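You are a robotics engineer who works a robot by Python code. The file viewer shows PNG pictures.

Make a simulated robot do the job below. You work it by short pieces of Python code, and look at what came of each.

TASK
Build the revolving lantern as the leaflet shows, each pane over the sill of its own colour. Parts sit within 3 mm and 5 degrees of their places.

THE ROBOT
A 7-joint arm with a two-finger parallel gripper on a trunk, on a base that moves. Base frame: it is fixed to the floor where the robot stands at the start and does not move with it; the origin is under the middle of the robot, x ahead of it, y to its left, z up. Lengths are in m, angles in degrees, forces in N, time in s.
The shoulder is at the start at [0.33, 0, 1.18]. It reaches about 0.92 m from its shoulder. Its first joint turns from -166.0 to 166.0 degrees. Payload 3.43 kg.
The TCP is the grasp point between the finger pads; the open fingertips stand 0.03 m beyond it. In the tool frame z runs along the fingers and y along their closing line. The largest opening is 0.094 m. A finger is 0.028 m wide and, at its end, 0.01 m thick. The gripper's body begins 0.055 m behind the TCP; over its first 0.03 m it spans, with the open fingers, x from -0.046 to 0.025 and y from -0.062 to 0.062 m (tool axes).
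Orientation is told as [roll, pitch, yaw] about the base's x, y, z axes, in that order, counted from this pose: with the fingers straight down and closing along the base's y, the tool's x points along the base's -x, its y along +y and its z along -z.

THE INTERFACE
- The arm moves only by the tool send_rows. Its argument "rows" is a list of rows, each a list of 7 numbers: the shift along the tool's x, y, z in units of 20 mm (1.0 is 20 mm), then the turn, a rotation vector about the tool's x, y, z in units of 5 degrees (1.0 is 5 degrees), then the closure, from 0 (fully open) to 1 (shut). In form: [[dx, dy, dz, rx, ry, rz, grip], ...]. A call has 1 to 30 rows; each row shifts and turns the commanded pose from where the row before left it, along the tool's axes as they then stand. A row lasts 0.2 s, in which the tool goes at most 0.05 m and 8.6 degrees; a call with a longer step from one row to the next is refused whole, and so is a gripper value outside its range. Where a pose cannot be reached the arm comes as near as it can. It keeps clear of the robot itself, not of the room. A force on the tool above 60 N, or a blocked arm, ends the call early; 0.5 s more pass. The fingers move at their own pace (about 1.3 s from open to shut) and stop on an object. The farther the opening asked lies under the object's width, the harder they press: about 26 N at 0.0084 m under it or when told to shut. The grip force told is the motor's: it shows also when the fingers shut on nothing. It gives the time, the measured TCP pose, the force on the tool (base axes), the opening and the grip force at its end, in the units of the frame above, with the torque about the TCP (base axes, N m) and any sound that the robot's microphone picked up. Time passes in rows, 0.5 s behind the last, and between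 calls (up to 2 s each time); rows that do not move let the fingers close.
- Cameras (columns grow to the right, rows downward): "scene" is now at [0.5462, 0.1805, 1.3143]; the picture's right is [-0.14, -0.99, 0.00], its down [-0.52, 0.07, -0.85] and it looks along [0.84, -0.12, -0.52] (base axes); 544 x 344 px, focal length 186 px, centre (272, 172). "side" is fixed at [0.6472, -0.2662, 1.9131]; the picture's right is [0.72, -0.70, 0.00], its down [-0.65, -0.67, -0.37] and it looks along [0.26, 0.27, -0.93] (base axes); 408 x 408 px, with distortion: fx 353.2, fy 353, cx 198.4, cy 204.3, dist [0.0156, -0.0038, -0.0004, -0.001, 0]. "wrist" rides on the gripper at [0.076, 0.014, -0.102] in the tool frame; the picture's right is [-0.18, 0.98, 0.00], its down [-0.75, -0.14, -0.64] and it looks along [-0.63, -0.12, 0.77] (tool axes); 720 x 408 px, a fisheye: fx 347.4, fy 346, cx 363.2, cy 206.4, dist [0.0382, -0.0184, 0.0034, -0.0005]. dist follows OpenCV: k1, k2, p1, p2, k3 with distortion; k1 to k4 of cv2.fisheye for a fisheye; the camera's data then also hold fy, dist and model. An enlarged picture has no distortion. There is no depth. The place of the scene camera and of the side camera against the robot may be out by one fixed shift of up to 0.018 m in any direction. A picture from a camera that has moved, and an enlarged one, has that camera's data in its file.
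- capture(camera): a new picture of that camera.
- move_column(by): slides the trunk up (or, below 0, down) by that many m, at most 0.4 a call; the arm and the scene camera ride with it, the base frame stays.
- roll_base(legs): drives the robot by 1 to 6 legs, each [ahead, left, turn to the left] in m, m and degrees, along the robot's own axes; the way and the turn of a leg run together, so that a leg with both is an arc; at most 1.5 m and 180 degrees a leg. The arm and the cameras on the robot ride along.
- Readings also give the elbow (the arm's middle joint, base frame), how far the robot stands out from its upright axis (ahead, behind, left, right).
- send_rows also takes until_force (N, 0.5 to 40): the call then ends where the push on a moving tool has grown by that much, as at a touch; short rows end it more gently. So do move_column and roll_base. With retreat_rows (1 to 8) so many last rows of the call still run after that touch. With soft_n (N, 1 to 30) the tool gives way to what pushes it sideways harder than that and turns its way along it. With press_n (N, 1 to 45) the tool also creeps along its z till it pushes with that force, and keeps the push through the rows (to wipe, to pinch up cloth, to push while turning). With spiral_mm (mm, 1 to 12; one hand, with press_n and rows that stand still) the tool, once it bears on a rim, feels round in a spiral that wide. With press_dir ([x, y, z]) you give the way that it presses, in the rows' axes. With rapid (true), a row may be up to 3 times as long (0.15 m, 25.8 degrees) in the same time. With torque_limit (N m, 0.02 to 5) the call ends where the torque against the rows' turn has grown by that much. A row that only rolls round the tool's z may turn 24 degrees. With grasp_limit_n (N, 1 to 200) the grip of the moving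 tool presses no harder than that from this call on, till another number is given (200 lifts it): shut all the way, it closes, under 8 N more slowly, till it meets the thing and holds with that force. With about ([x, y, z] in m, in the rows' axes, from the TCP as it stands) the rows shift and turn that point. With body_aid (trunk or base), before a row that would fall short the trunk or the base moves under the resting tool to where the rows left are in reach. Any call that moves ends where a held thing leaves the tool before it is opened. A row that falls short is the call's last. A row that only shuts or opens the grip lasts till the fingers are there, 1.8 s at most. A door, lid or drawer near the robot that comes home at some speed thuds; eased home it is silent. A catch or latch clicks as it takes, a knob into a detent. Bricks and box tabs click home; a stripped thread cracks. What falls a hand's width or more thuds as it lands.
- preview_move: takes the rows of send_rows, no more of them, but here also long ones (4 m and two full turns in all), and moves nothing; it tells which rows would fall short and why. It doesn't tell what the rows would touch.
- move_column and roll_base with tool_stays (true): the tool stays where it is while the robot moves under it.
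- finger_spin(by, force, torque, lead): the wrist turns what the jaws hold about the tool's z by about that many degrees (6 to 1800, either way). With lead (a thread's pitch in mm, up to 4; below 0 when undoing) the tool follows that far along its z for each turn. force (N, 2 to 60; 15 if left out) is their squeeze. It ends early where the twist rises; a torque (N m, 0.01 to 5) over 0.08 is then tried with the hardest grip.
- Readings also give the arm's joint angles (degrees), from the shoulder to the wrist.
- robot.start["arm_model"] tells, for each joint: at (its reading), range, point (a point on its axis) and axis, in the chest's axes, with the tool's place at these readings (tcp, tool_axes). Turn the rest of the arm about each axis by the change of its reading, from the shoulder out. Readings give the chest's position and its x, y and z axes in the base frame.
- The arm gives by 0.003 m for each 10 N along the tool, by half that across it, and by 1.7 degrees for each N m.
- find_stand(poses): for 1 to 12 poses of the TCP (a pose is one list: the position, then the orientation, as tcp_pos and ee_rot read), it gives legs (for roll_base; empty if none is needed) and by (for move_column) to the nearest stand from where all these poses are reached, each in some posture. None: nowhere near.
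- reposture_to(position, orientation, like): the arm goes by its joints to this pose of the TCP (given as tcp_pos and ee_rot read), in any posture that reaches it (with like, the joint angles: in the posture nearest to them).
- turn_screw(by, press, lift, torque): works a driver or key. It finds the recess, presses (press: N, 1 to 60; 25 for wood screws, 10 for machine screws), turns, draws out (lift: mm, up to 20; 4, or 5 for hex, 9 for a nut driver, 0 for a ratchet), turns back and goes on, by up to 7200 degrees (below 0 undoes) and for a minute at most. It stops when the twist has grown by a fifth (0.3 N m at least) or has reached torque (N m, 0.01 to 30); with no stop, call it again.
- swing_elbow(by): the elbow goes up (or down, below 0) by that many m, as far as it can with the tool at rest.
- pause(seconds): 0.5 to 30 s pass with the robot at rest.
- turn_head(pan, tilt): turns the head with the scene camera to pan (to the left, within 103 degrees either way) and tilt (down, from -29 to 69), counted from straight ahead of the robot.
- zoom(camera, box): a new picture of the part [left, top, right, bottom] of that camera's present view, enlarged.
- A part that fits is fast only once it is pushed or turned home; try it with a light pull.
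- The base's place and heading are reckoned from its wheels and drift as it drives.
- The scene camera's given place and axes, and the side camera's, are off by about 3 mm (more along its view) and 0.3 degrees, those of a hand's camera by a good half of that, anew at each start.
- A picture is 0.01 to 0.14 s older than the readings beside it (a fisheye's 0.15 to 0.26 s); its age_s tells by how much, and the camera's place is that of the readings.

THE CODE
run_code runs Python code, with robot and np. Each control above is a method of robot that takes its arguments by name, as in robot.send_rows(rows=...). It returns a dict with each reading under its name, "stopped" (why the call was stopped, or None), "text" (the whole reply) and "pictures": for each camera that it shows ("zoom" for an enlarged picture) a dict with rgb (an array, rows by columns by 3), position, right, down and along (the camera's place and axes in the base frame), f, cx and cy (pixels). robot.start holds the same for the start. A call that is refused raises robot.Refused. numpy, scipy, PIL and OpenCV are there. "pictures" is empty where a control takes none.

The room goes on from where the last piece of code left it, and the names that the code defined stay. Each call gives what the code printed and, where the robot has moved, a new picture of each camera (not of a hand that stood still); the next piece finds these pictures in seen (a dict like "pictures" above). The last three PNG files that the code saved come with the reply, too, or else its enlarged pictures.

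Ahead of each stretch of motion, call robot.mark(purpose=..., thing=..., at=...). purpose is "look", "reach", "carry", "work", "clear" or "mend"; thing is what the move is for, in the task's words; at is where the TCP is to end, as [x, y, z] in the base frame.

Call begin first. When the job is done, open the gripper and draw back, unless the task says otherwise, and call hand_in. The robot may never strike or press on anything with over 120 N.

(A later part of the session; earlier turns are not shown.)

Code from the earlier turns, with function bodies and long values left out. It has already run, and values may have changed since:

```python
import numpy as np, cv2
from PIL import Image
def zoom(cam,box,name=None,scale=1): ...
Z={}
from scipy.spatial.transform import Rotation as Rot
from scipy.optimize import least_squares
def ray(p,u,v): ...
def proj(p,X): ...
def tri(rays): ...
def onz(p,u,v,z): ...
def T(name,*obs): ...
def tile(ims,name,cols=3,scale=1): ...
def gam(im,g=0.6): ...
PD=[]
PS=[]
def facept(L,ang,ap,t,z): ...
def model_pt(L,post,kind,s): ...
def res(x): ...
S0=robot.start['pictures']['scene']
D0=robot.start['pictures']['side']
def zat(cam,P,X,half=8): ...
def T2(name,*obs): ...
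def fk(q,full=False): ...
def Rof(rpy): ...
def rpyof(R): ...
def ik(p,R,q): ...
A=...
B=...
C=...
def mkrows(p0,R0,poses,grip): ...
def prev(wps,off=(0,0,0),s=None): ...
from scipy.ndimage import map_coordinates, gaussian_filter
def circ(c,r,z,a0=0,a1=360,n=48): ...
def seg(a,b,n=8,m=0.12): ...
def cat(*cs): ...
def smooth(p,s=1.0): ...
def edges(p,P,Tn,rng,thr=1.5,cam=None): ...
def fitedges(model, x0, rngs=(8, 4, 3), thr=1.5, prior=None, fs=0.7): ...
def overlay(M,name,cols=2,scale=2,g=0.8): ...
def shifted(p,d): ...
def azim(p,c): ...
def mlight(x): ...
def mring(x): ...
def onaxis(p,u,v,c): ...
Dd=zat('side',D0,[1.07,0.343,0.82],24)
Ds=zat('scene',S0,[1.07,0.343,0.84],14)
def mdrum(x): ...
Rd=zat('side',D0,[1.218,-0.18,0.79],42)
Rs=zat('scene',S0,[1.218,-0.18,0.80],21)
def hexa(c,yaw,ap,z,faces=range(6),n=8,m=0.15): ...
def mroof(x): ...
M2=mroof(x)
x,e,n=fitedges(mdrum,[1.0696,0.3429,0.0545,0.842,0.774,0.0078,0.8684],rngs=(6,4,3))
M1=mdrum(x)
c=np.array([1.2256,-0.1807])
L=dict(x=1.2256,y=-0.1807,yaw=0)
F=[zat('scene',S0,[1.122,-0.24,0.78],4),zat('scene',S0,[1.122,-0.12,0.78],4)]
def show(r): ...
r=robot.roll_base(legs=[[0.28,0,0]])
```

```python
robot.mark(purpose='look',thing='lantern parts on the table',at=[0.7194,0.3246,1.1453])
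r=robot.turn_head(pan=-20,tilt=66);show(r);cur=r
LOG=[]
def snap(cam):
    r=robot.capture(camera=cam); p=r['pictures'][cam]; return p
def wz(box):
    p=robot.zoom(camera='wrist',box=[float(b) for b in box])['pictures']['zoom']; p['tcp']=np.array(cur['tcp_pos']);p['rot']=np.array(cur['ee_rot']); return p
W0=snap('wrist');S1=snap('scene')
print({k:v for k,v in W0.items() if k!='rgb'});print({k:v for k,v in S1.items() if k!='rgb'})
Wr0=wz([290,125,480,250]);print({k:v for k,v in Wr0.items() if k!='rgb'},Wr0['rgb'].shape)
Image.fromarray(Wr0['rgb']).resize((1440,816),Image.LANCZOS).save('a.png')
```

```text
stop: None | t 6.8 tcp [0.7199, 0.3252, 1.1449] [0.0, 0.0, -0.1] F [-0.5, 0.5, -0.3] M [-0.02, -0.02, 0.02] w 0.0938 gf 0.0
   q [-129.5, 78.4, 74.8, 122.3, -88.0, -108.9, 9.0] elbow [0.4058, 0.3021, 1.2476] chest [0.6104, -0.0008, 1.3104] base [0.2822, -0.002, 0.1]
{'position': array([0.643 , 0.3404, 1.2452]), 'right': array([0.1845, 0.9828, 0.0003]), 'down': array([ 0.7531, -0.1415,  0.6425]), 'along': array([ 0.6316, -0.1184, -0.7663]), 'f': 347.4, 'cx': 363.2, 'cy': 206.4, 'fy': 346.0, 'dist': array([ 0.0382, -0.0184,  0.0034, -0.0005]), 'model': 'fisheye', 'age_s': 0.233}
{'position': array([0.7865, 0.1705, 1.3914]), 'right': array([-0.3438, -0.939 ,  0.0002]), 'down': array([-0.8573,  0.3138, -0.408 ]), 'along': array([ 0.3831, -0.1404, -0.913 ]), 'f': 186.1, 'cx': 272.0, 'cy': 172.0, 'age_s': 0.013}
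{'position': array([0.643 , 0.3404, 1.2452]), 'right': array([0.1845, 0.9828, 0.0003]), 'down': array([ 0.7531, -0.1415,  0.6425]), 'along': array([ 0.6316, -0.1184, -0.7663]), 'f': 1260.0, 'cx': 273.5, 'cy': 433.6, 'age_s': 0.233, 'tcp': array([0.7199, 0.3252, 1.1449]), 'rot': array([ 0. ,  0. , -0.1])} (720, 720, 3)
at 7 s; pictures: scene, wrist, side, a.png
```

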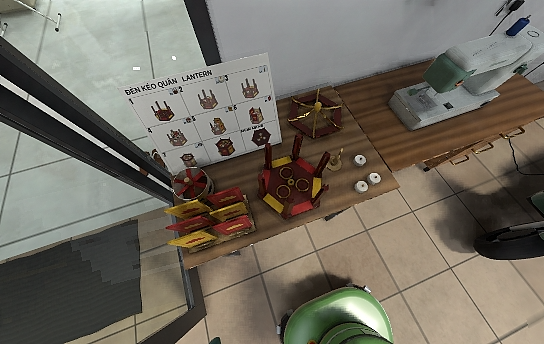

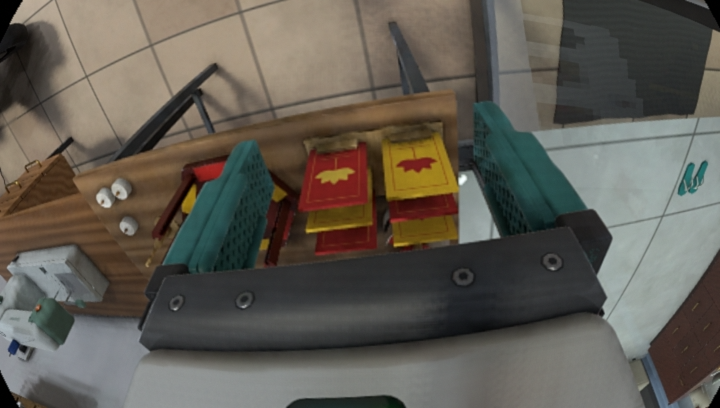

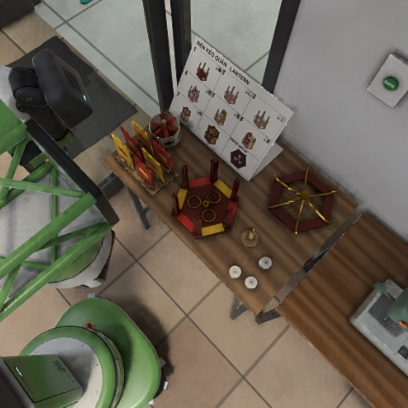

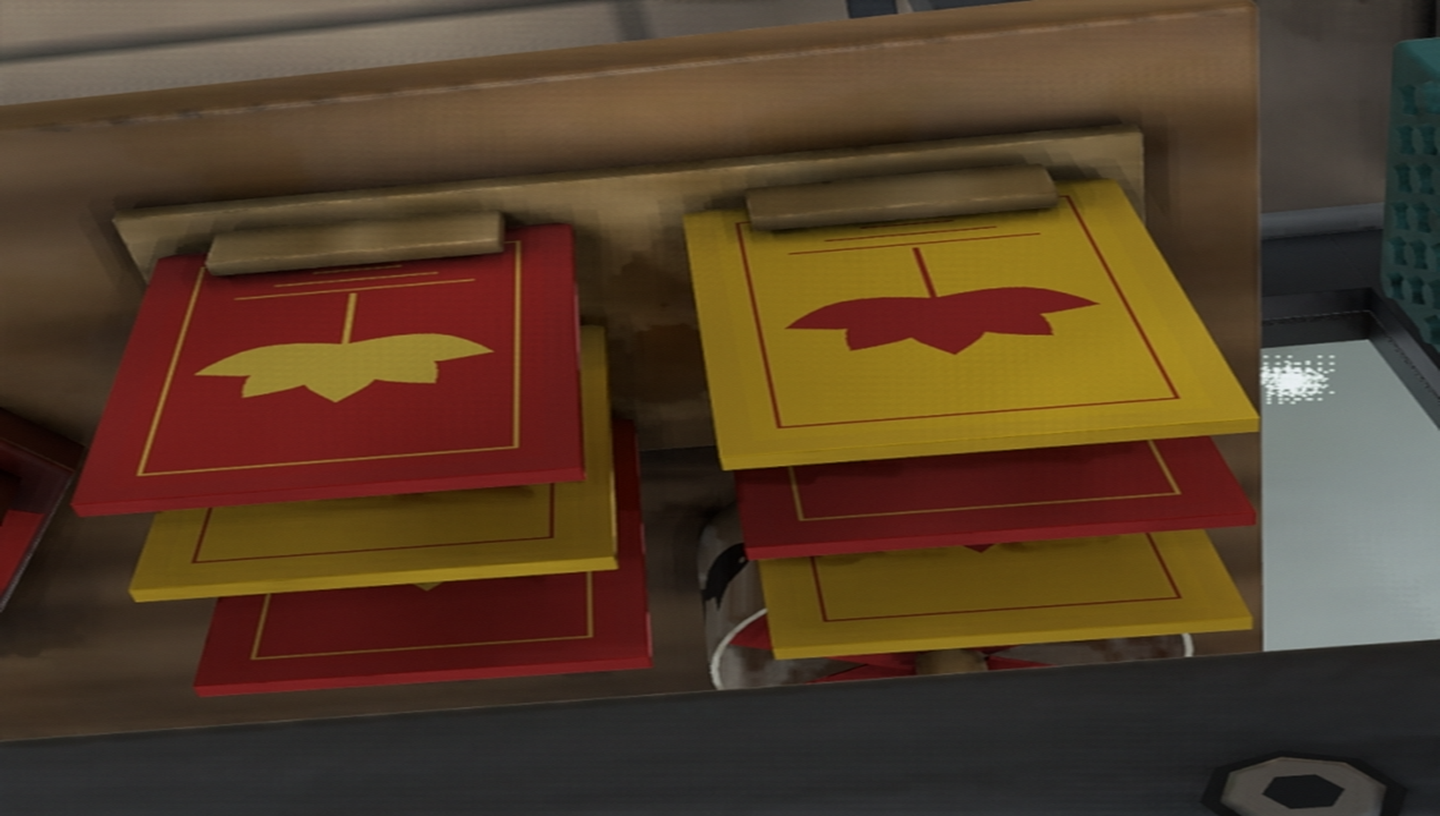

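```python
pts=[([0.897,0.3962,0.9196],1258,431),([0.8964,0.3107,0.9184],724,469),([0.8952,0.287,0.9189],585,479),([0.8942,0.2009,0.9183],77,516),([0.9783,0.395,0.919],1252,628),([0.977,0.3087,0.9186],776,659),([0.9766,0.2855,0.9188],652,666),([0.9752,0.1991,0.9181],196,695),([0.9336,0.3961,0.9188],1255,523),([0.9306,0.2003,0.9181],134,601)]
X=np.array([p[0] for p in pts]);U=np.array([[p[1]/2,p[2]/1.13333] for p in pts])
s=least_squares(lambda d:(proj(Wr0,X+d)-U).ravel(),np.zeros(3));print(s.x,np.round(s.fun,1))
OFF=s.x
for nm,X,uv in [('l1',[0.9738,-0.2401,0.7977],None),('l2',[0.8824,-0.1918,0.7972],None),('l3',[0.8939,-0.2503,0.797],None)]:
    print(nm,proj(W0,np.array(X)+OFF),proj(W0,np.array(X)))
G=[zat('scene',S1,[0.974,0.034,0.86],38)]
Wl0=wz([85,165,150,245])
print(proj(Wl0,np.array([[0.9738,-0.2401,0.7977],[0.8824,-0.1918,0.7972],[0.8939,-0.2503,0.797]])+OFF))
Image.fromarray(Wl0['rgb']).save('a.png')
Image.fromarray(gam(G[0]['rgb'])).resize((1088,688),Image.LANCZOS).save('b.png')
```

```text
[0.0079 0.0104 0.006 ] [-0.8 -1.5  0.5 -0.5 -1.8 -0.8  0.3 -0.4  0.   0.1 -0.3  0.  -0.6  1.5  1.   1.   0.7  0.4  1.2  0.5]
l1 [[125.1388 231.1842]] [[121.1837 227.0919]]
l2 [[117.1432 193.8436]] [[113.0852 189.633 ]]
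l3 [[101.601  202.8442]] [[ 97.9065 198.7699]]
[[469.7462 563.2924]
 [387.4925 273.4245]
 [214.278  343.0861]]
at 7 s; pictures: a.png, b.png
```

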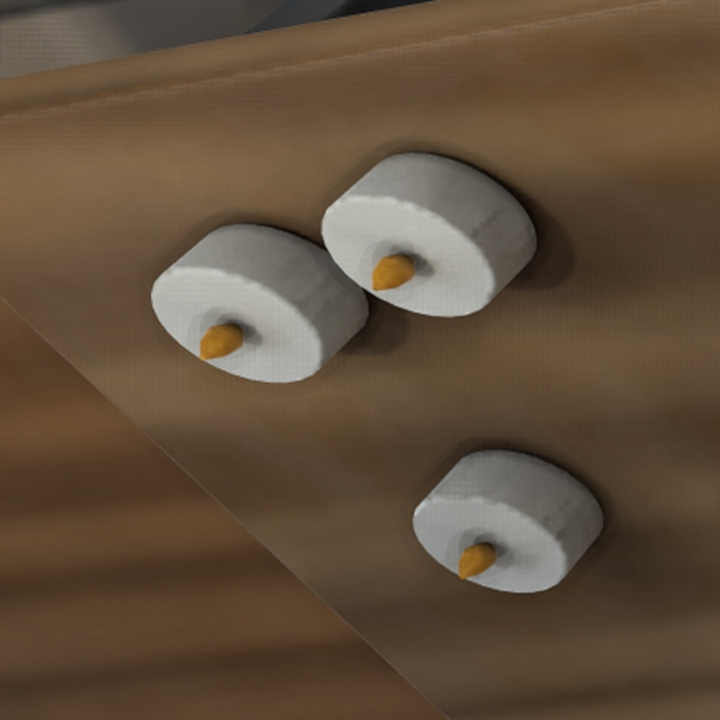

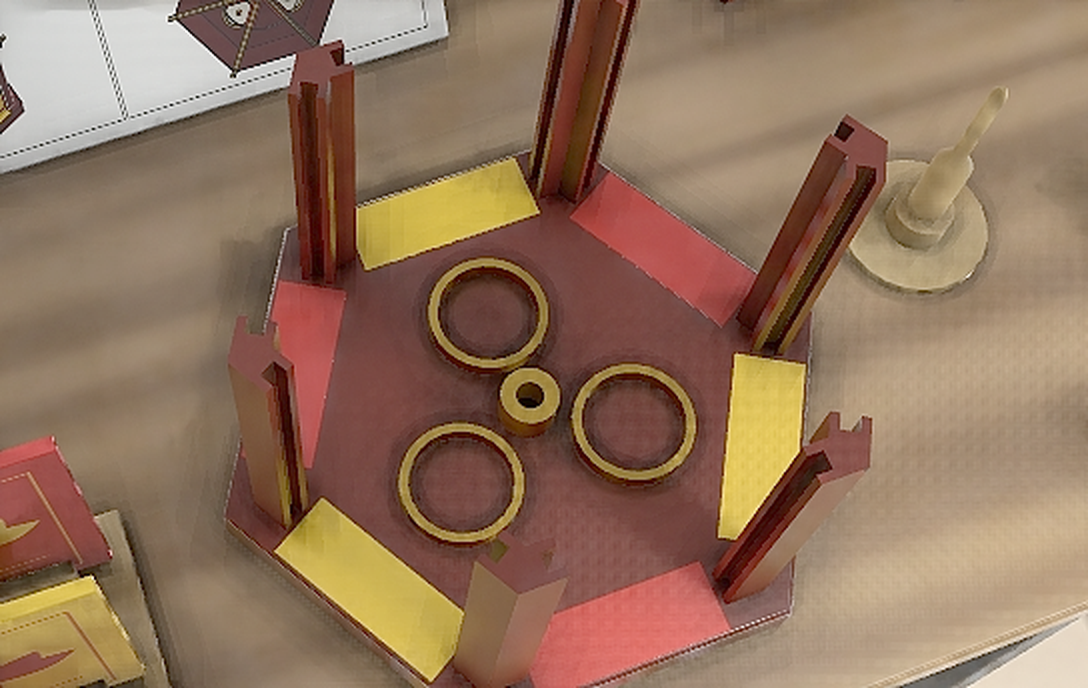

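```python
CMD={'p':np.array(cur['tcp_pos'],float),'e':np.array([0,0,-0.1]),'g':0.0}
def gw(w): return float(np.clip(1-w/0.094,0,1))
def plan(wps,v=0.04,blend=0.04,grip=None,gspan=(0,1),wv=7.5,start=None,vend=0.0,acc=0.012):
    # wps: [x,y,z,yaw] or [x,y,z,roll,pitch,yaw]; rounded polyline, eased in and out
    s0=start or CMD
    N=[np.r_[s0['p'],s0['e']]]+[np.r_[w[:3],0,0,w[3]] if len(w)==4 else np.array(w,float) for w in wps]
    k=v/wv
    ln=lambda d:max(np.linalg.norm(d[:3]),np.linalg.norm(d[3:])*k)
    pts=[N[0]]
    for i in range(1,len(N)-1):
        a,b,c=N[i-1],N[i],N[i+1]; la,lc=ln(a-b),ln(c-b)
        bl=blend[i-1] if np.ndim(blend) else blend
        A_=b+(a-b)*min(bl/max(la,1e-9),0.5 if i>1 else 0.9);C_=b+(c-b)*min(bl/max(lc,1e-9),0.5 if i<len(N)-2 else 0.9)
        pts+=[(1-t)**2*A_+2*t*(1-t)*b+t*t*C_ for t in np.linspace(0,1,12)]
    pts.append(N[-1]);pts=np.array(pts)
    s=np.r_[0,np.cumsum([ln(d)+1e-9 for d in np.diff(pts,axis=0)])];Ltot=s[-1]
    n=1
    while True:
        i=np.arange(n); st_=np.minimum(v,np.minimum(acc*(i+0.7),vend+acc*0.8*(n-i-0.5)))
        if st_.sum()>=Ltot: break
        n+=1
    ss=np.cumsum(st_)*Ltot/st_.sum()
    Pp=np.stack([np.interp(ss,s,pts[:,j]) for j in range(6)],1)
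    g0=s0['g'];g1=g0 if grip is None else grip
    f=np.clip((ss/max(Ltot,1e-9)-gspan[0])/max(gspan[1]-gspan[0],1e-9),0,1)
    return Pp,g0+(g1-g0)*f
def torows(Pp,G): return mkrows(CMD['p'],Rof(CMD['e']),[(q[:3],Rof(q[3:])) for q in Pp],G)
def sync(r):
    CMD['p']=np.array(r['tcp_pos'],float); e=np.array(r['ee_rot'],float); e[2]+=360*np.round((CMD['e'][2]-e[2])/360); CMD['e']=e
def run(Pp,G,check=True,**kw):
    global cur
    for i in range(0,len(Pp),30):
        rows=torows(Pp[i:i+30],G[i:i+30])
        if check:
            t=robot.preview_move(rows=rows)['text']
            if 'every row is in reach' not in t: print('NOT MOVED:',t); return None
        r=robot.send_rows(rows=rows,**kw); cur=r
        q=Pp[i:i+30][-1]; CMD['p']=q[:3].copy();CMD['e']=q[3:].copy();CMD['g']=float(G[i:i+30][-1])
        if r['stopped']: sync(r); break
    show(r); print('   rows',len(Pp),'err mm',np.round((np.array(r['tcp_pos'])-Pp[-1][:3])*1000,1)); LOG.append((Pp[-1].copy(),r['tcp_pos'],r['ee_rot']))
    return r
def go(wps,kw={},**k):
    Pp,G=plan(wps,**k); return run(Pp,G,**kw)
robot.mark(purpose='reach',thing='tea light',at=[0.93,0.04,1.04])
r=go([[0.88,0.33,1.09,0],[0.93,0.04,1.04,0]],blend=0.12)
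```

```text
stop: None | t 10.1 tcp [0.9297, 0.0413, 1.0404] [0.0, 0.1, -0.1] F [-0.6, -0.2, -0.4] M [-0.01, -0.02, 0.0] w 0.0938 gf 0.0
   q [-70.7, 76.6, 93.0, 126.1, -77.4, -95.6, -55.2] elbow [0.7649, 0.3257, 1.2222] chest [0.6106, -0.0009, 1.3104] base [0.2822, -0.002, 0.1]
   > joints allow a turn about the tool's z of: [70.0, -120.0]
   rows 15 err mm [-0.3  1.3  0.4]
at 10 s; pictures: scene, wrist, side
```

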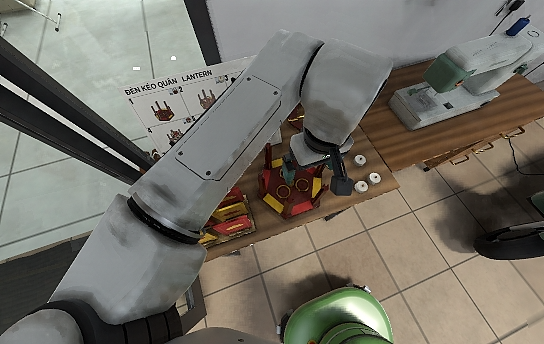

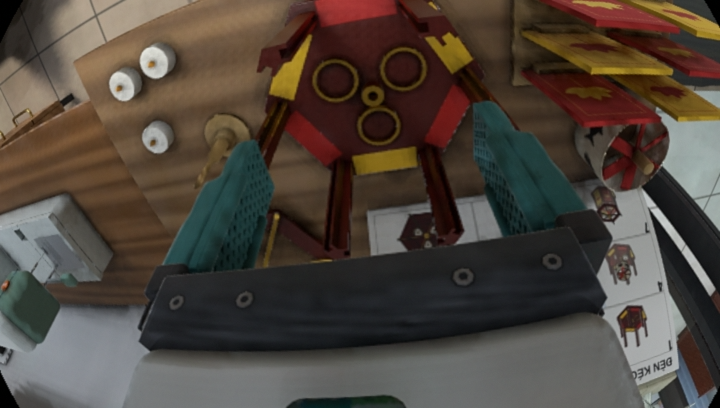

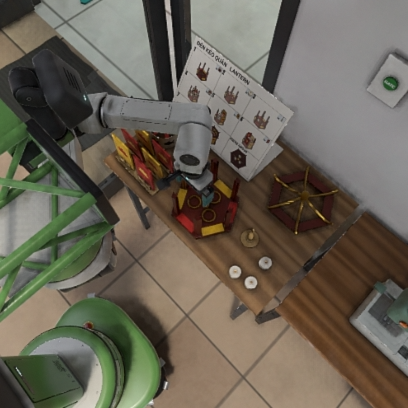

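```python
def campose(p,tcp,rot):
    R=Rof(rot); return R.T@(p['position']-tcp), R.T@np.stack([p['right'],p['down'],p['along']],1)
W1=seen['wrist'];print(campose(W1,np.array(cur['tcp_pos']),cur['ee_rot']));print(campose(W0,np.array([0.7199, 0.3252, 1.1449]),[0,0,-0.1]))
Hs=zoom('scene',[275,115,385,205]);Hd=zoom('side',[160,150,230,220])
Image.fromarray(gam(Hs['rgb'],0.7)).resize((1088,688),Image.LANCZOS).save('a.png')
Image.fromarray(gam(Hd['rgb'],0.7)).resize((816,816),Image.LANCZOS).save('b.png')
Wa=wz([255,0,495,240]);Wa2=wz([310,40,435,165]);Wb=wz([95,30,265,200]);Wc=wz([510,0,715,200])
tile([gam(p['rgb'],0.7) for p in (Wa,Wa2,Wb,Wc)],'c.png',cols=2)
```

```text
(array([ 0.0754,  0.0135, -0.1009]), array([[-0.1845, -0.7538, -0.6306],
       [ 0.9828, -0.1419, -0.1179],
       [-0.0005, -0.6415,  0.767 ]]))
(array([ 0.0769,  0.0151, -0.1003]), array([[-0.1828, -0.7533, -0.6318],
       [ 0.9831, -0.1402, -0.1173],
       [-0.0003, -0.6425,  0.7663]]))
at 10 s; pictures: a.png, b.png, c.png
```

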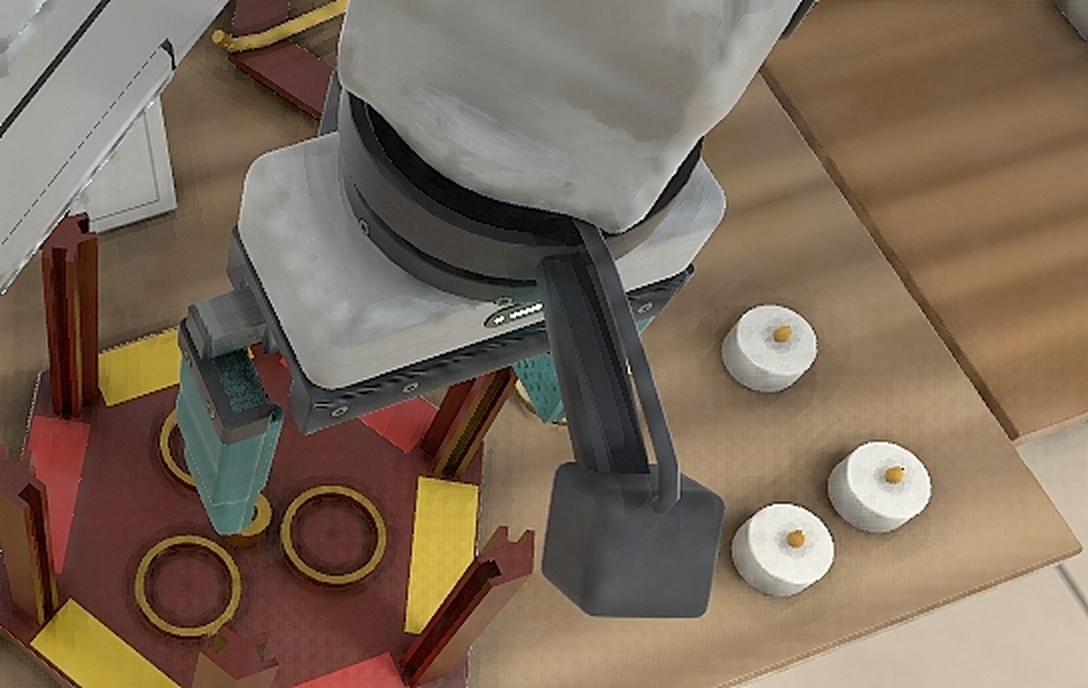

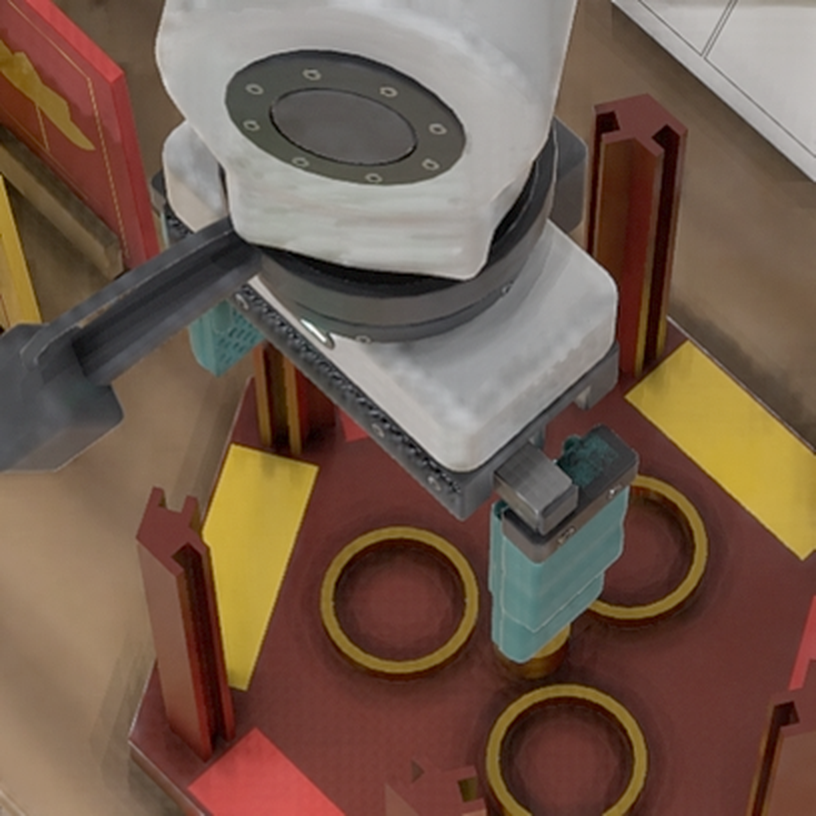

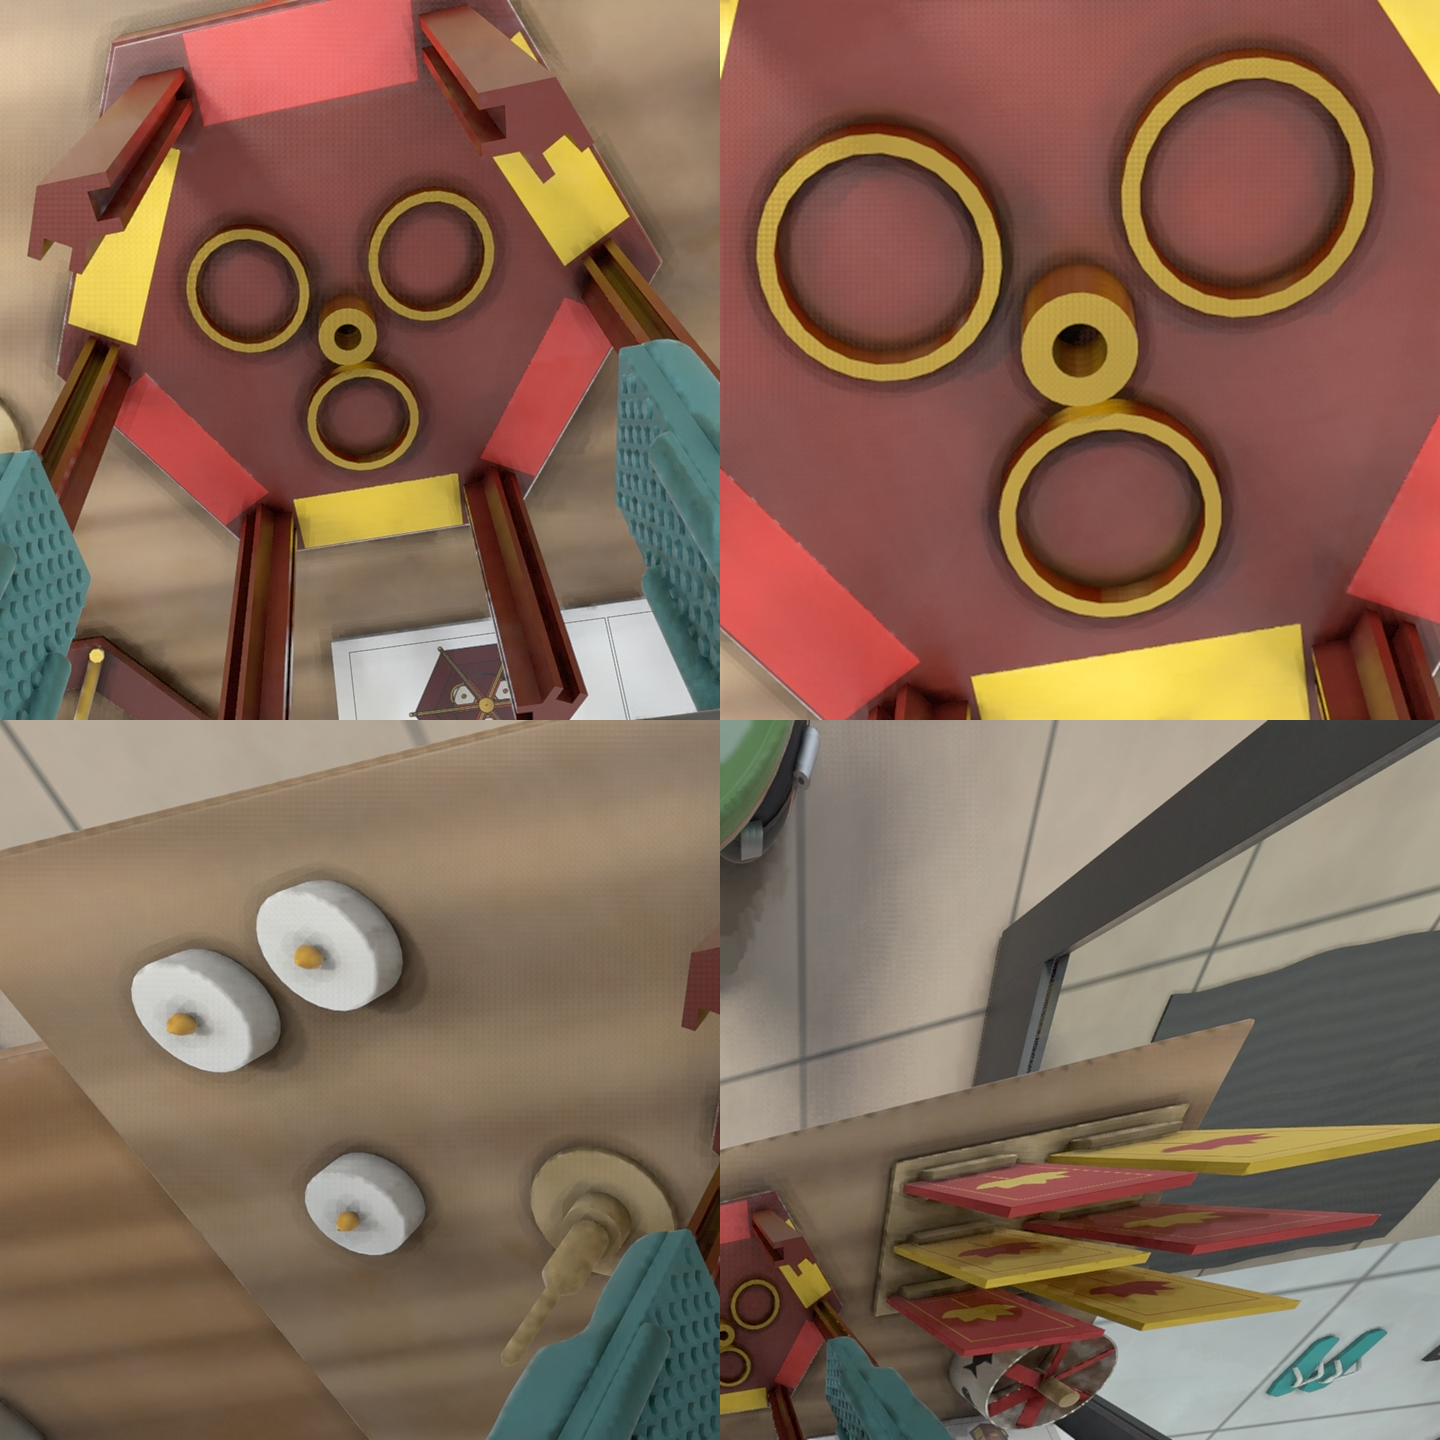

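```python
from matplotlib.path import Path as MPath
```

```text
Traceback (most recent call last):
  File "code26", line 2, in <module>
    from matplotlib.path import Path as MPath
ModuleNotFoundError: No module named 'matplotlib'
at 10 s; pictures: none, as the robot has not moved
```

```python
DIM=dict(a=0.0878,w=0.0061,W=0.0118,L1=0.0391,L2=0.0441,H=0.140,rc=0.04,ri=0.0197,ro=0.0229,hr=0.006,rs=0.011,rh=0.005,hs=0.016,s0=0.076,s1=0.102,sl=0.0375)
LZ=dict(x=0,y=0,yaw=0)
def postpoly(D,post):
    L=dict(D,x=0,y=0,yaw=0,z=D['H'])
    o=[('oc',1),('oe',1),('goe',1),('gob',1),('gib',1),('gie',1),('ie',1),('ic',1),('ie',-1),('gie',-1),('gib',-1),('gob',-1),('goe',-1),('oe',-1)]
    return np.array([model_pt(L,post,k,s) for k,s in o])
def lant_edges(D,parts=('post','ring','sock','sill')):
    E=[]
    if 'post' in parts:
        for post in range(30,390,60):
            P=postpoly(D,post)
            for i in range(14):
                if i in(1,4+1,8,12): continue
                l=np.linalg.norm(P[i]-P[(i+1)%14]) if False else [.015,0,.005,.006,.005,0,.008,.008,0,.005,.006,.005,0,.015][i]
                E.append(seg(P[i],P[(i+1)%14],2 if l<0.007 else (3 if l<0.01 else 6),0.35 if l<0.007 else 0.2))
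    if 'ring' in parts:
        for a in (0,120,240):
            c=D['rc']*np.array([np.cos(np.radians(a)),np.sin(np.radians(a))]);E+=[circ(c,D['ri'],D['hr'],n=30),circ(c,D['ro'],D['hr'],n=30)]
    if 'sock' in parts: E+=[circ((0,0),D['rs'],D['hs'],n=20),circ((0,0),D['rh'],D['hs'],n=12)]
    if 'sill' in parts:
        for a in range(0,360,60):
            c=[facept(LZ,a,D['s0'],-D['sl'],0),facept(LZ,a,D['s0'],D['sl'],0),facept(LZ,a,D['s1'],D['sl'],0),facept(LZ,a,D['s1'],-D['sl'],0)]
            E+=[seg(c[0],c[1],10),seg(c[1],c[2],3,0.2),seg(c[3],c[0],3,0.2)]
    return cat(*E)
def inposts(XY,D=DIM,m=0.0008):
    ang=np.degrees(np.arctan2(XY[...,1],XY[...,0])); f=np.radians(np.round(ang/60)*60)
    ap=XY[...,0]*np.cos(f)+XY[...,1]*np.sin(f); t=-XY[...,0]*np.sin(f)+XY[...,1]*np.cos(f)
    return (abs(ap-D['a'])<D['W']/2+m)&(abs(t)>D['L1']-m)
def vis_lant(P,camL,D=DIM):
    s=np.linspace(0.02,1,150)[None,:,None]; d=camL-P; tt=((D['H']-P[:,2])/d[:,2])[:,None,None]
    Q=P[:,None]+d[:,None]*tt*s
    return (P[:,2]>D['H']-1e-4)|~inposts(Q).any(1)
def xf(pose):  # x,y,z,rx,ry,yaw(deg)
    return Rot.from_euler('xyz',pose[3:6],degrees=True).as_matrix(),np.array(pose[:3])
def place(E,pose,mask=None):
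    R,t=xf(pose);P,Tn=E
    if mask is not None:P,Tn=P[mask],Tn[mask]
    return P@R.T+t,Tn@R.T
def teal(p,dil=9):
    im=p['rgb'].astype(int); m=((im[...,1]>im[...,0]+12)&(im[...,2]>im[...,0]+8)).astype(np.uint8)
    m=cv2.morphologyEx(m,cv2.MORPH_OPEN,np.ones((3,3),np.uint8)); return cv2.dilate(m,np.ones((dil*2+1,dil*2+1),np.uint8))>0
def inpic(p,P,bad=None,cam=None):
    uv=proj(cam or p,P);h,w=p['rgb'].shape[:2];ok=(uv[:,0]>4)&(uv[:,0]<w-4)&(uv[:,1]>4)&(uv[:,1]<h-4)
    if bad is not None: ok&=~bad[np.clip(uv[:,1].astype(int),0,h-1),np.clip(uv[:,0].astype(int),0,w-1)]
    return ok
def lmask(p,pose,E,cam=None):
    R,t=xf(pose); return vis_lant(E[0],R.T@((cam or p)['position']-t))&inpic(p,place(E,pose)[0],teal(p),cam)
Wa3=wz([395,20,495,110]);Wa4=wz([245,30,335,120])
E0=lant_edges(DIM)
pw=np.array([0.9736+0.008,0.0344+0.0104,0.793+0.006,0,0,0]);pd=np.array([0.9736,0.0344,0.793,0,0,0])
def fitlant(pics,pose,rngs=(10,5,3),parts=('post','ring','sock','sill'),free=(0,1,2,5),D=None):
    E=lant_edges(D or DIM,parts); pose=np.array(pose,float); free=list(free)
    ms=[lmask(p,pose,E) for p in pics]
    def full(x): q=pose.copy();q[free]=x;return q
    mod=lambda x:[(p,*place(E,full(x),m)) for p,m in zip(pics,ms) if m.any()]
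    x,e,n=fitedges(mod,pose[free],rngs); return full(x),e,n,mod(x)
pw,e,n,M=fitlant([Wa],pw,rngs=(10,6,4));print(pw,e,n)
pw,e,n,M=fitlant([Wa,Wa2,Wa3,Wa4],pw,rngs=(6,4,3),free=range(6));print(pw,e,n)
overlay(M,'a.png',cols=2,scale=1)
```

```text
[ 0.9821  0.0421  0.7966  0.      0.     -0.1653] 1.601542671955664 273
[ 0.9822  0.0421  0.7965  0.0062 -0.0242 -0.0318] 1.193846298144338 544
at 10 s; pictures: a.png
```

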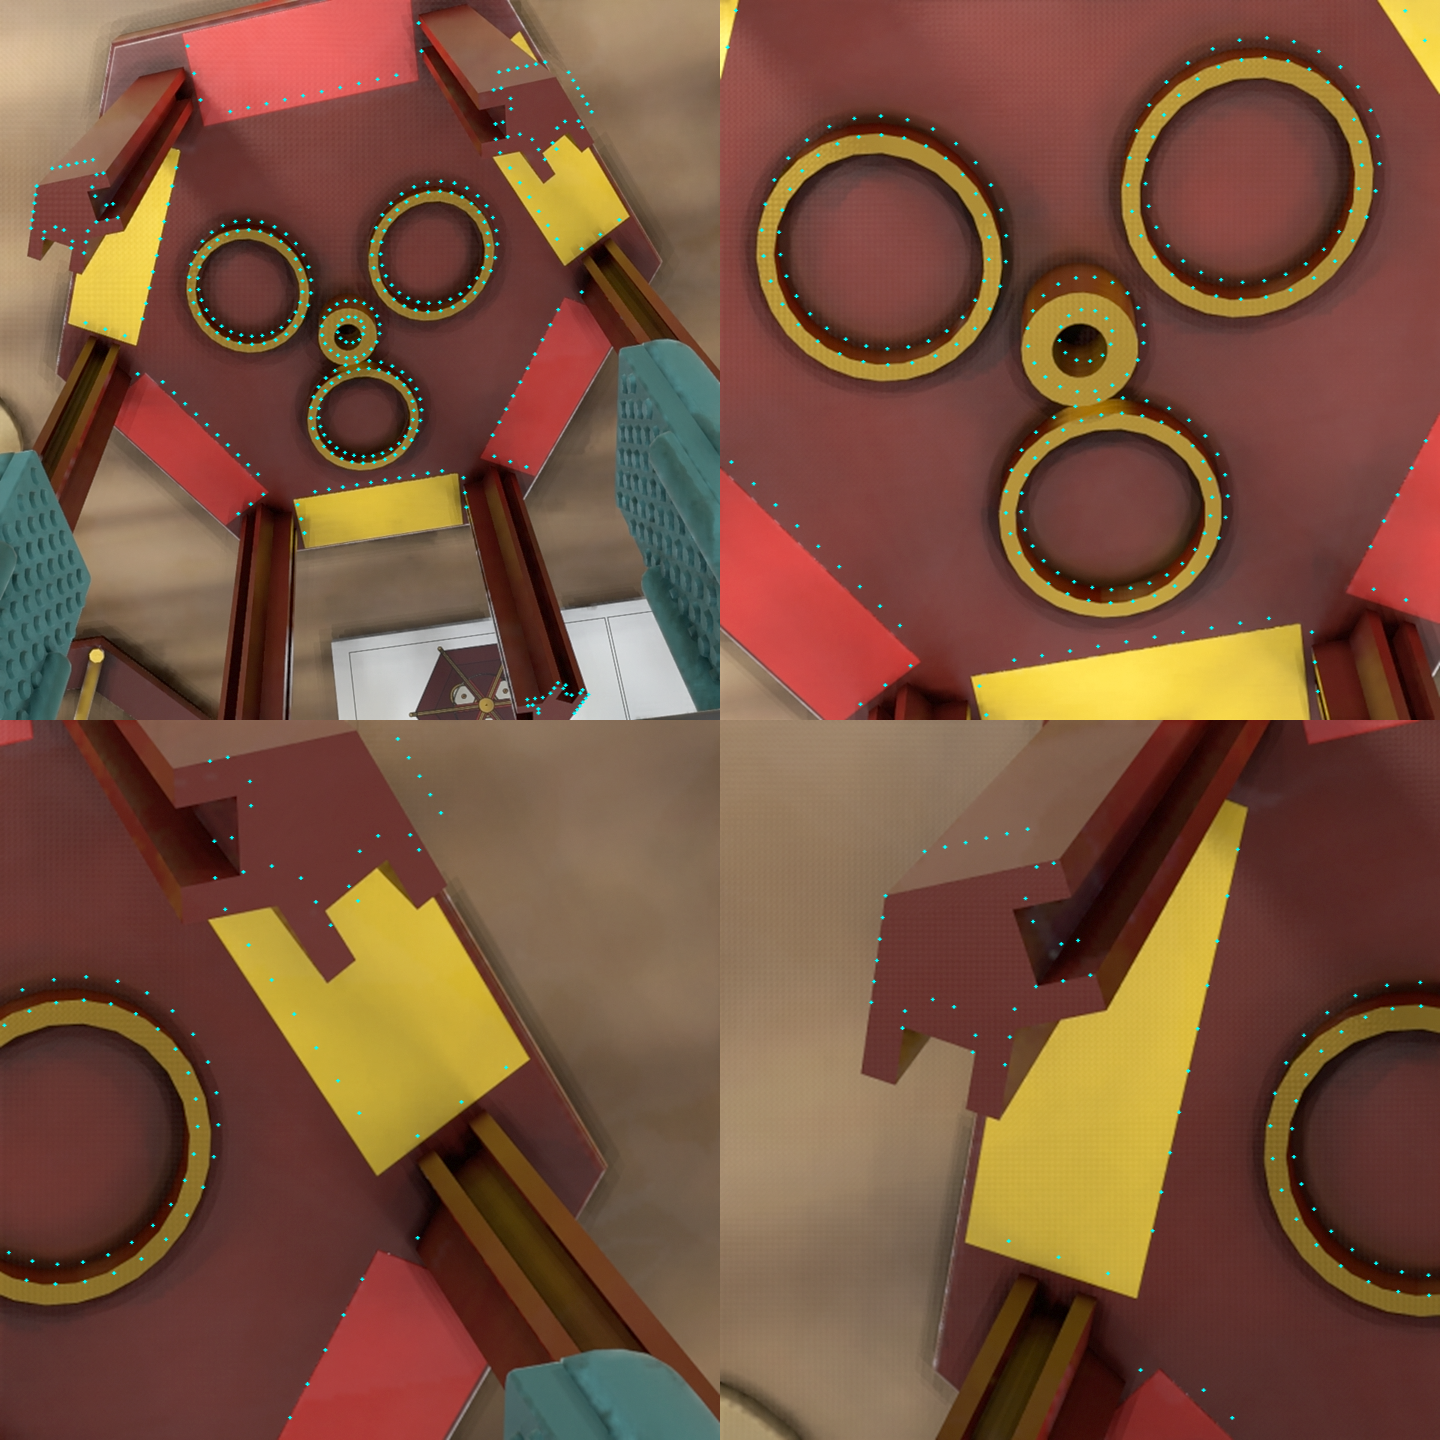

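```python
def escore(p,P,Tn,s=1.5,cam=None):
    cam=cam or p
    uv=proj(cam,P); t=proj(cam,P+Tn*1e-4)-uv; t/=np.linalg.norm(t,axis=1)[:,None]; nr=np.stack([t[:,1],-t[:,0]],1); im=smooth(p,s)
    f=lambda xy:np.stack([map_coordinates(im[...,i],[xy[:,1]-.5,xy[:,0]-.5],order=1,mode='nearest') for i in range(3)],-1)
    return np.sqrt(np.linalg.norm(f(uv+nr*s)-f(uv-nr*s),axis=1)).sum()
def coarse(mod,x0,idx,span,step,s=1.5):
    import itertools
    best=None
    for d in itertools.product(*[np.arange(-sp,sp+1e-9,st_) for sp,st_ in zip(span,step)]):
        x=np.array(x0,float);x[list(idx)]+=d
        sc=sum(escore(m[0],m[1],m[2],s,m[3] if len(m)>3 else None) for m in mod(x))
        if best is None or sc>best[0]:best=(sc,x)
    return best[1]
def coarselant(p,pose,span=(0.006,0.006,0),step=0.0007,parts=('post','ring','sock','sill')):
    E=lant_edges(DIM,parts);m=lmask(p,pose,E)
    return coarse(lambda x:[(p,*place(E,x,m))],pose,(0,1,2),span,(step,step,0.002))
pw=coarselant(Wa,np.array([0.983,0.043,0.798,0,0,0]),(0.005,0.005,0.004));print(pw)
pw,e,n,M=fitlant([Wa],pw,rngs=(4,3,3),free=range(6));print(pw,e,n)
Dl=[Z['dB']]+PD+B[1:3]; Sl=[Z['sB']]+PS+[A[1]]; S1l=[G[0]]
pd,e,n,_=fitlant(Dl[:1],pd,rngs=(3,2,2),free=range(6));print(pd,e,n)
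ps,e,n,_=fitlant(Sl[:1],[0.9736,0.0356,0.793,0,0,0],rngs=(3,2,2),free=range(6));print(ps,e,n)
ps1=coarselant(G[0],np.array([0.9736,0.0344,0.793,0,0,0]),(0.008,0.008,0),0.001)
ps1,e,n,_=fitlant(S1l,ps1,rngs=(3,2,2),free=range(6));print(ps1,e,n)
dk=['a','w','W','L1','L2','H','ri','ro','hr','rs','rh','hs','s0','sl']
groups=[([Wa,Wa2,Wa3,Wa4],pw),(Dl,pd),(Sl,ps),(S1l,ps1)]
E=lant_edges(DIM);ms=[[lmask(p,po,E) for p in pics] for pics,po in groups]
def modall(x):
    D=dict(DIM,**dict(zip(dk,x[24:])));E=lant_edges(D)
    return [(p,*place(E,x[6*g:6*g+6],m)) for g,(pics,_) in enumerate(groups) for p,m in zip(pics,ms[g]) if m.any()]
x,e,n=fitedges(modall,np.r_[pw,pd,ps,ps1,[DIM[k] for k in dk]],rngs=(6,4,3))
print(x[:24].reshape(4,6),e,n);print(dict(zip(dk,np.round(x[24:]*1000,2).tolist())))
XALL=x
overlay(modall(x)[:4],'a.png',cols=2,scale=1)
```

```text
[0.985  0.0408 0.796  0.     0.     0.    ]
[ 0.985   0.0405  0.7966 -0.0248  0.0059 -0.203 ] 0.40496268480917696 373
[ 0.9732  0.0341  0.7933  0.0044  0.0245 -0.0154] 0.23514149618408892 462
[ 0.9756  0.0349  0.7913 -0.0935 -0.1185  0.0063] 0.22479407522233405 390
[ 0.9751  0.0333  0.7921 -0.2225 -0.0341 -0.1142] 0.18478365166524893 441
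[[ 0.9849  0.0405  0.7964 -0.0325  0.0996 -0.1914]
 [ 0.9733  0.0342  0.7929 -0.183   0.0942 -0.0487]
 [ 0.9752  0.0349  0.7916 -0.1263  0.0229 -0.087 ]
 [ 0.9751  0.0332  0.7914 -0.0488  0.123  -0.1293]] 0.13800763008054917 2042
{'a': 1000784528.97, 'w': -1093501196.07, 'W': 919746360.42, 'L1': -843652878.26, 'L2': 1279335430.61, 'H': 20069384.56, 'ri': 19.6, 'ro': 22.97, 'hr': 6.77, 'rs': 11.02, 'rh': 5.14, 'hs': 15.79, 's0': 75.97, 'sl': 37.05}
at 10 s; pictures: a.png
```

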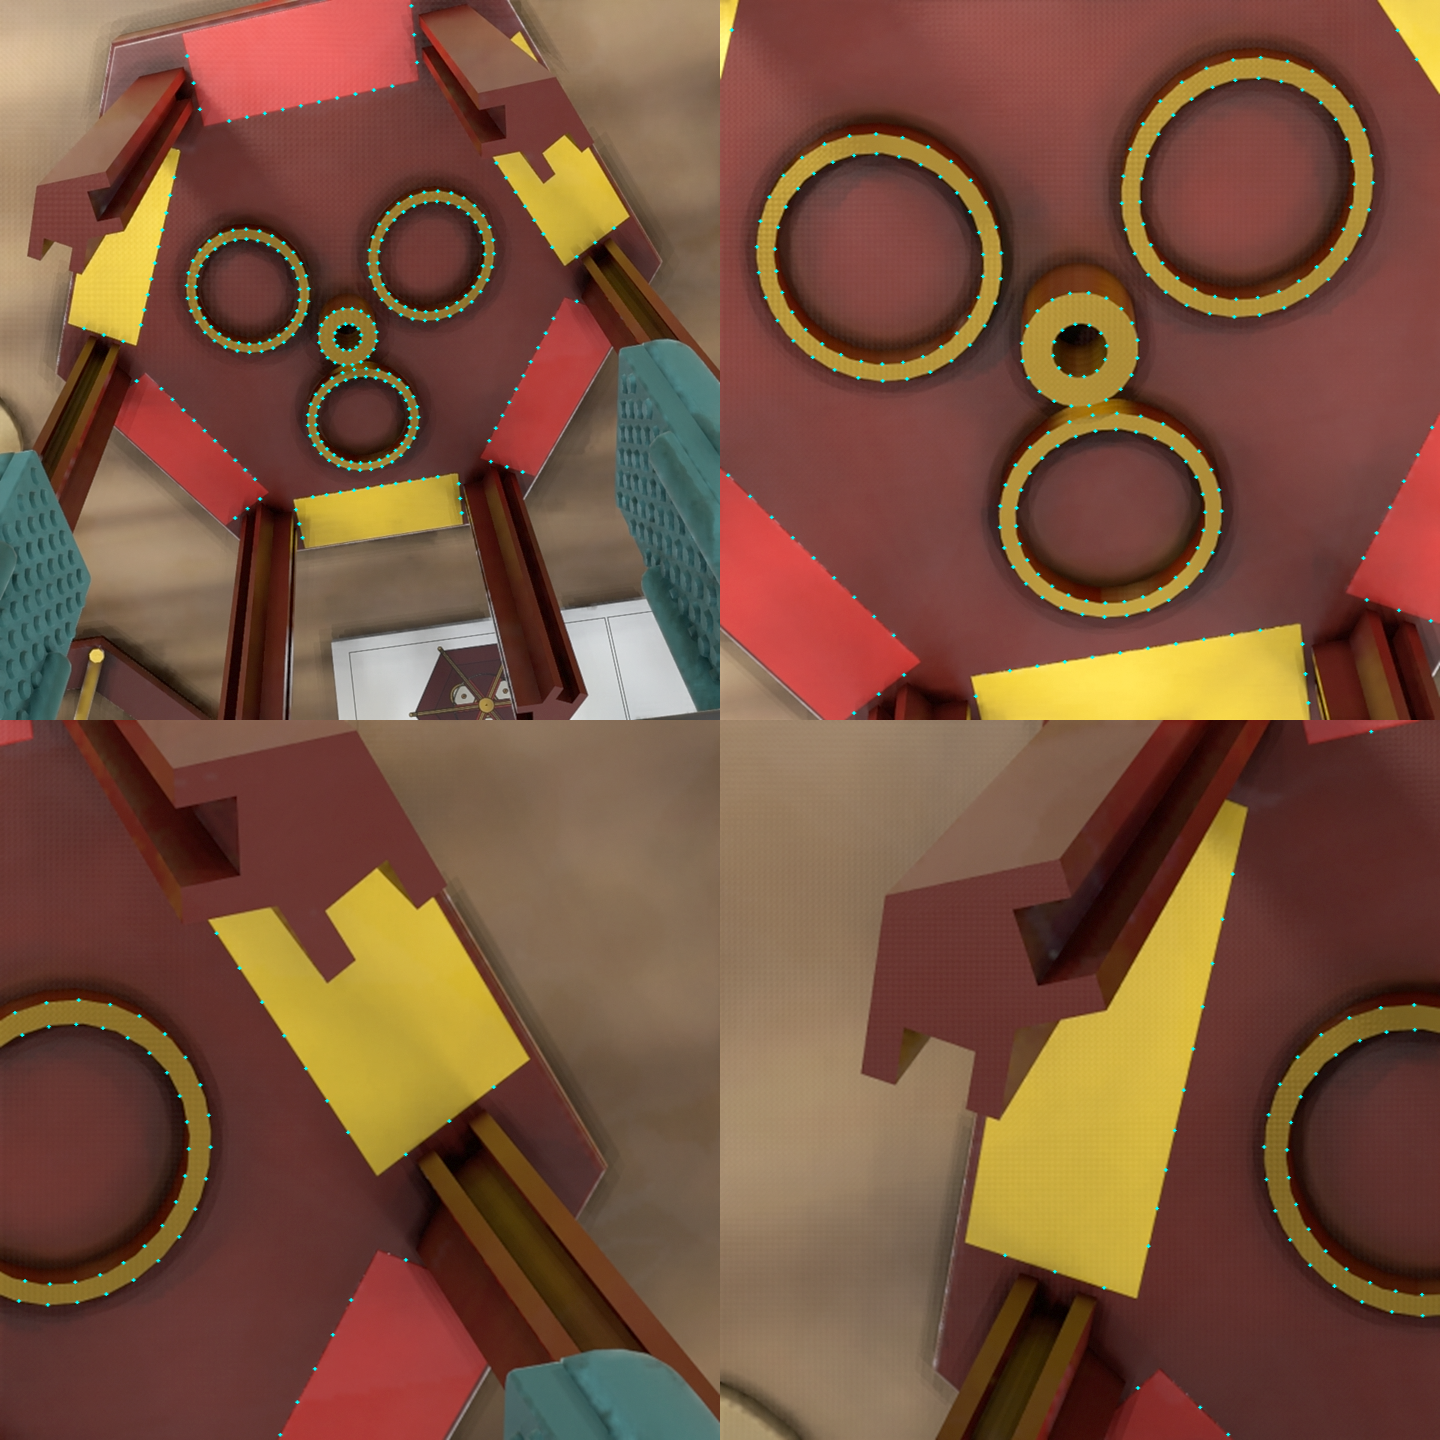

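```python
def irls(r,x,fs=0.7,it=8,eps=1e-6):
    x=np.array(x,float)
    for k in range(it):
        f=r(x); J=np.stack([(r(x+eps*np.eye(len(x))[i])-f)/eps for i in range(len(x))],1) if k%3==0 else J
        sc=max(fs,1.5*np.median(np.abs(f))); w=1/(1+(f/sc)**2)
        H=J.T@(J*w[:,None]); H+=np.diag(np.diag(H))*1e-9+1e-9*np.eye(len(x))
        x=x-np.linalg.solve(H,J.T@(w*f))
    irls.sd=np.sqrt(np.diag(np.linalg.inv(H)))*max(0.3,1.5*np.median(np.abs(f)))
    return x
def fitedges(model,x0,rngs=(8,4,3),thr=1.5,prior=None,fs=0.7):
    x=np.array(x0,float)
    for rng in rngs:
        M=model(x); E=[edges(m[0],m[1],m[2],rng,thr,m[3] if len(m)>3 else None) for m in M]
        def r(x):
            out=[(((proj(m[3] if len(m)>3 else m[0],m[1])-e[0])*e[1]).sum(1))[e[2]] for m,e in zip(model(x),E)]
            if prior is not None: out.append(np.atleast_1d(prior(x)))
            return np.concatenate(out)
        x=irls(r,x,fs)
    rr=r(x); return x,round(float(np.median(np.abs(rr))),2),len(rr)
x0=XALL.copy();x0[24:30]=[DIM[k] for k in dk[:6]]
x,e,n=fitedges(modall,x0,rngs=(8,5,3))
print(x[:24].reshape(4,6),e,n);print(dict(zip(dk,np.round(x[24:]*1000,2).tolist())));print(irls.sd*1000)
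XALL=x
overlay(modall(x)[:4],'a.png',cols=2,scale=1)
```

```text
[[ 0.9849  0.0405  0.7964 -0.0321  0.1005 -0.1911]
 [ 0.9733  0.0342  0.7929 -0.1818  0.1002 -0.0488]
 [ 0.9752  0.0349  0.7916 -0.1266  0.0234 -0.0879]
 [ 0.9751  0.0332  0.7914 -0.0526  0.1219 -0.13  ]] 0.14 2042
{'a': -3791808.78, 'w': 358680.15, 'W': 46.72, 'L1': -9843724.99, 'L2': 79.8, 'H': 241.27, 'ri': 19.6, 'ro': 22.97, 'hr': 6.76, 'rs': 11.02, 'rh': 5.14, 'hs': 15.79, 's0': 75.97, 'sl': 37.05}
[      0.0138       0.0042       0.0418      17.7537      17.1003       6.8086       0.0589       0.0548       0.2013      31.5159      29.9897
       9.8063       0.0931       0.0338       0.1105      19.5229      20.3166      14.4457       0.0817       0.0615       0.2464      86.3565
      80.0419      29.2936 9486832.9805 9486832.9805 9486832.9805 9486832.9805 9486832.9805 9486832.9805       0.0039       0.0039       0.0206
       0.0071       0.0085       0.0267       0.0092       0.0123]
at 10 s; pictures: a.png
```

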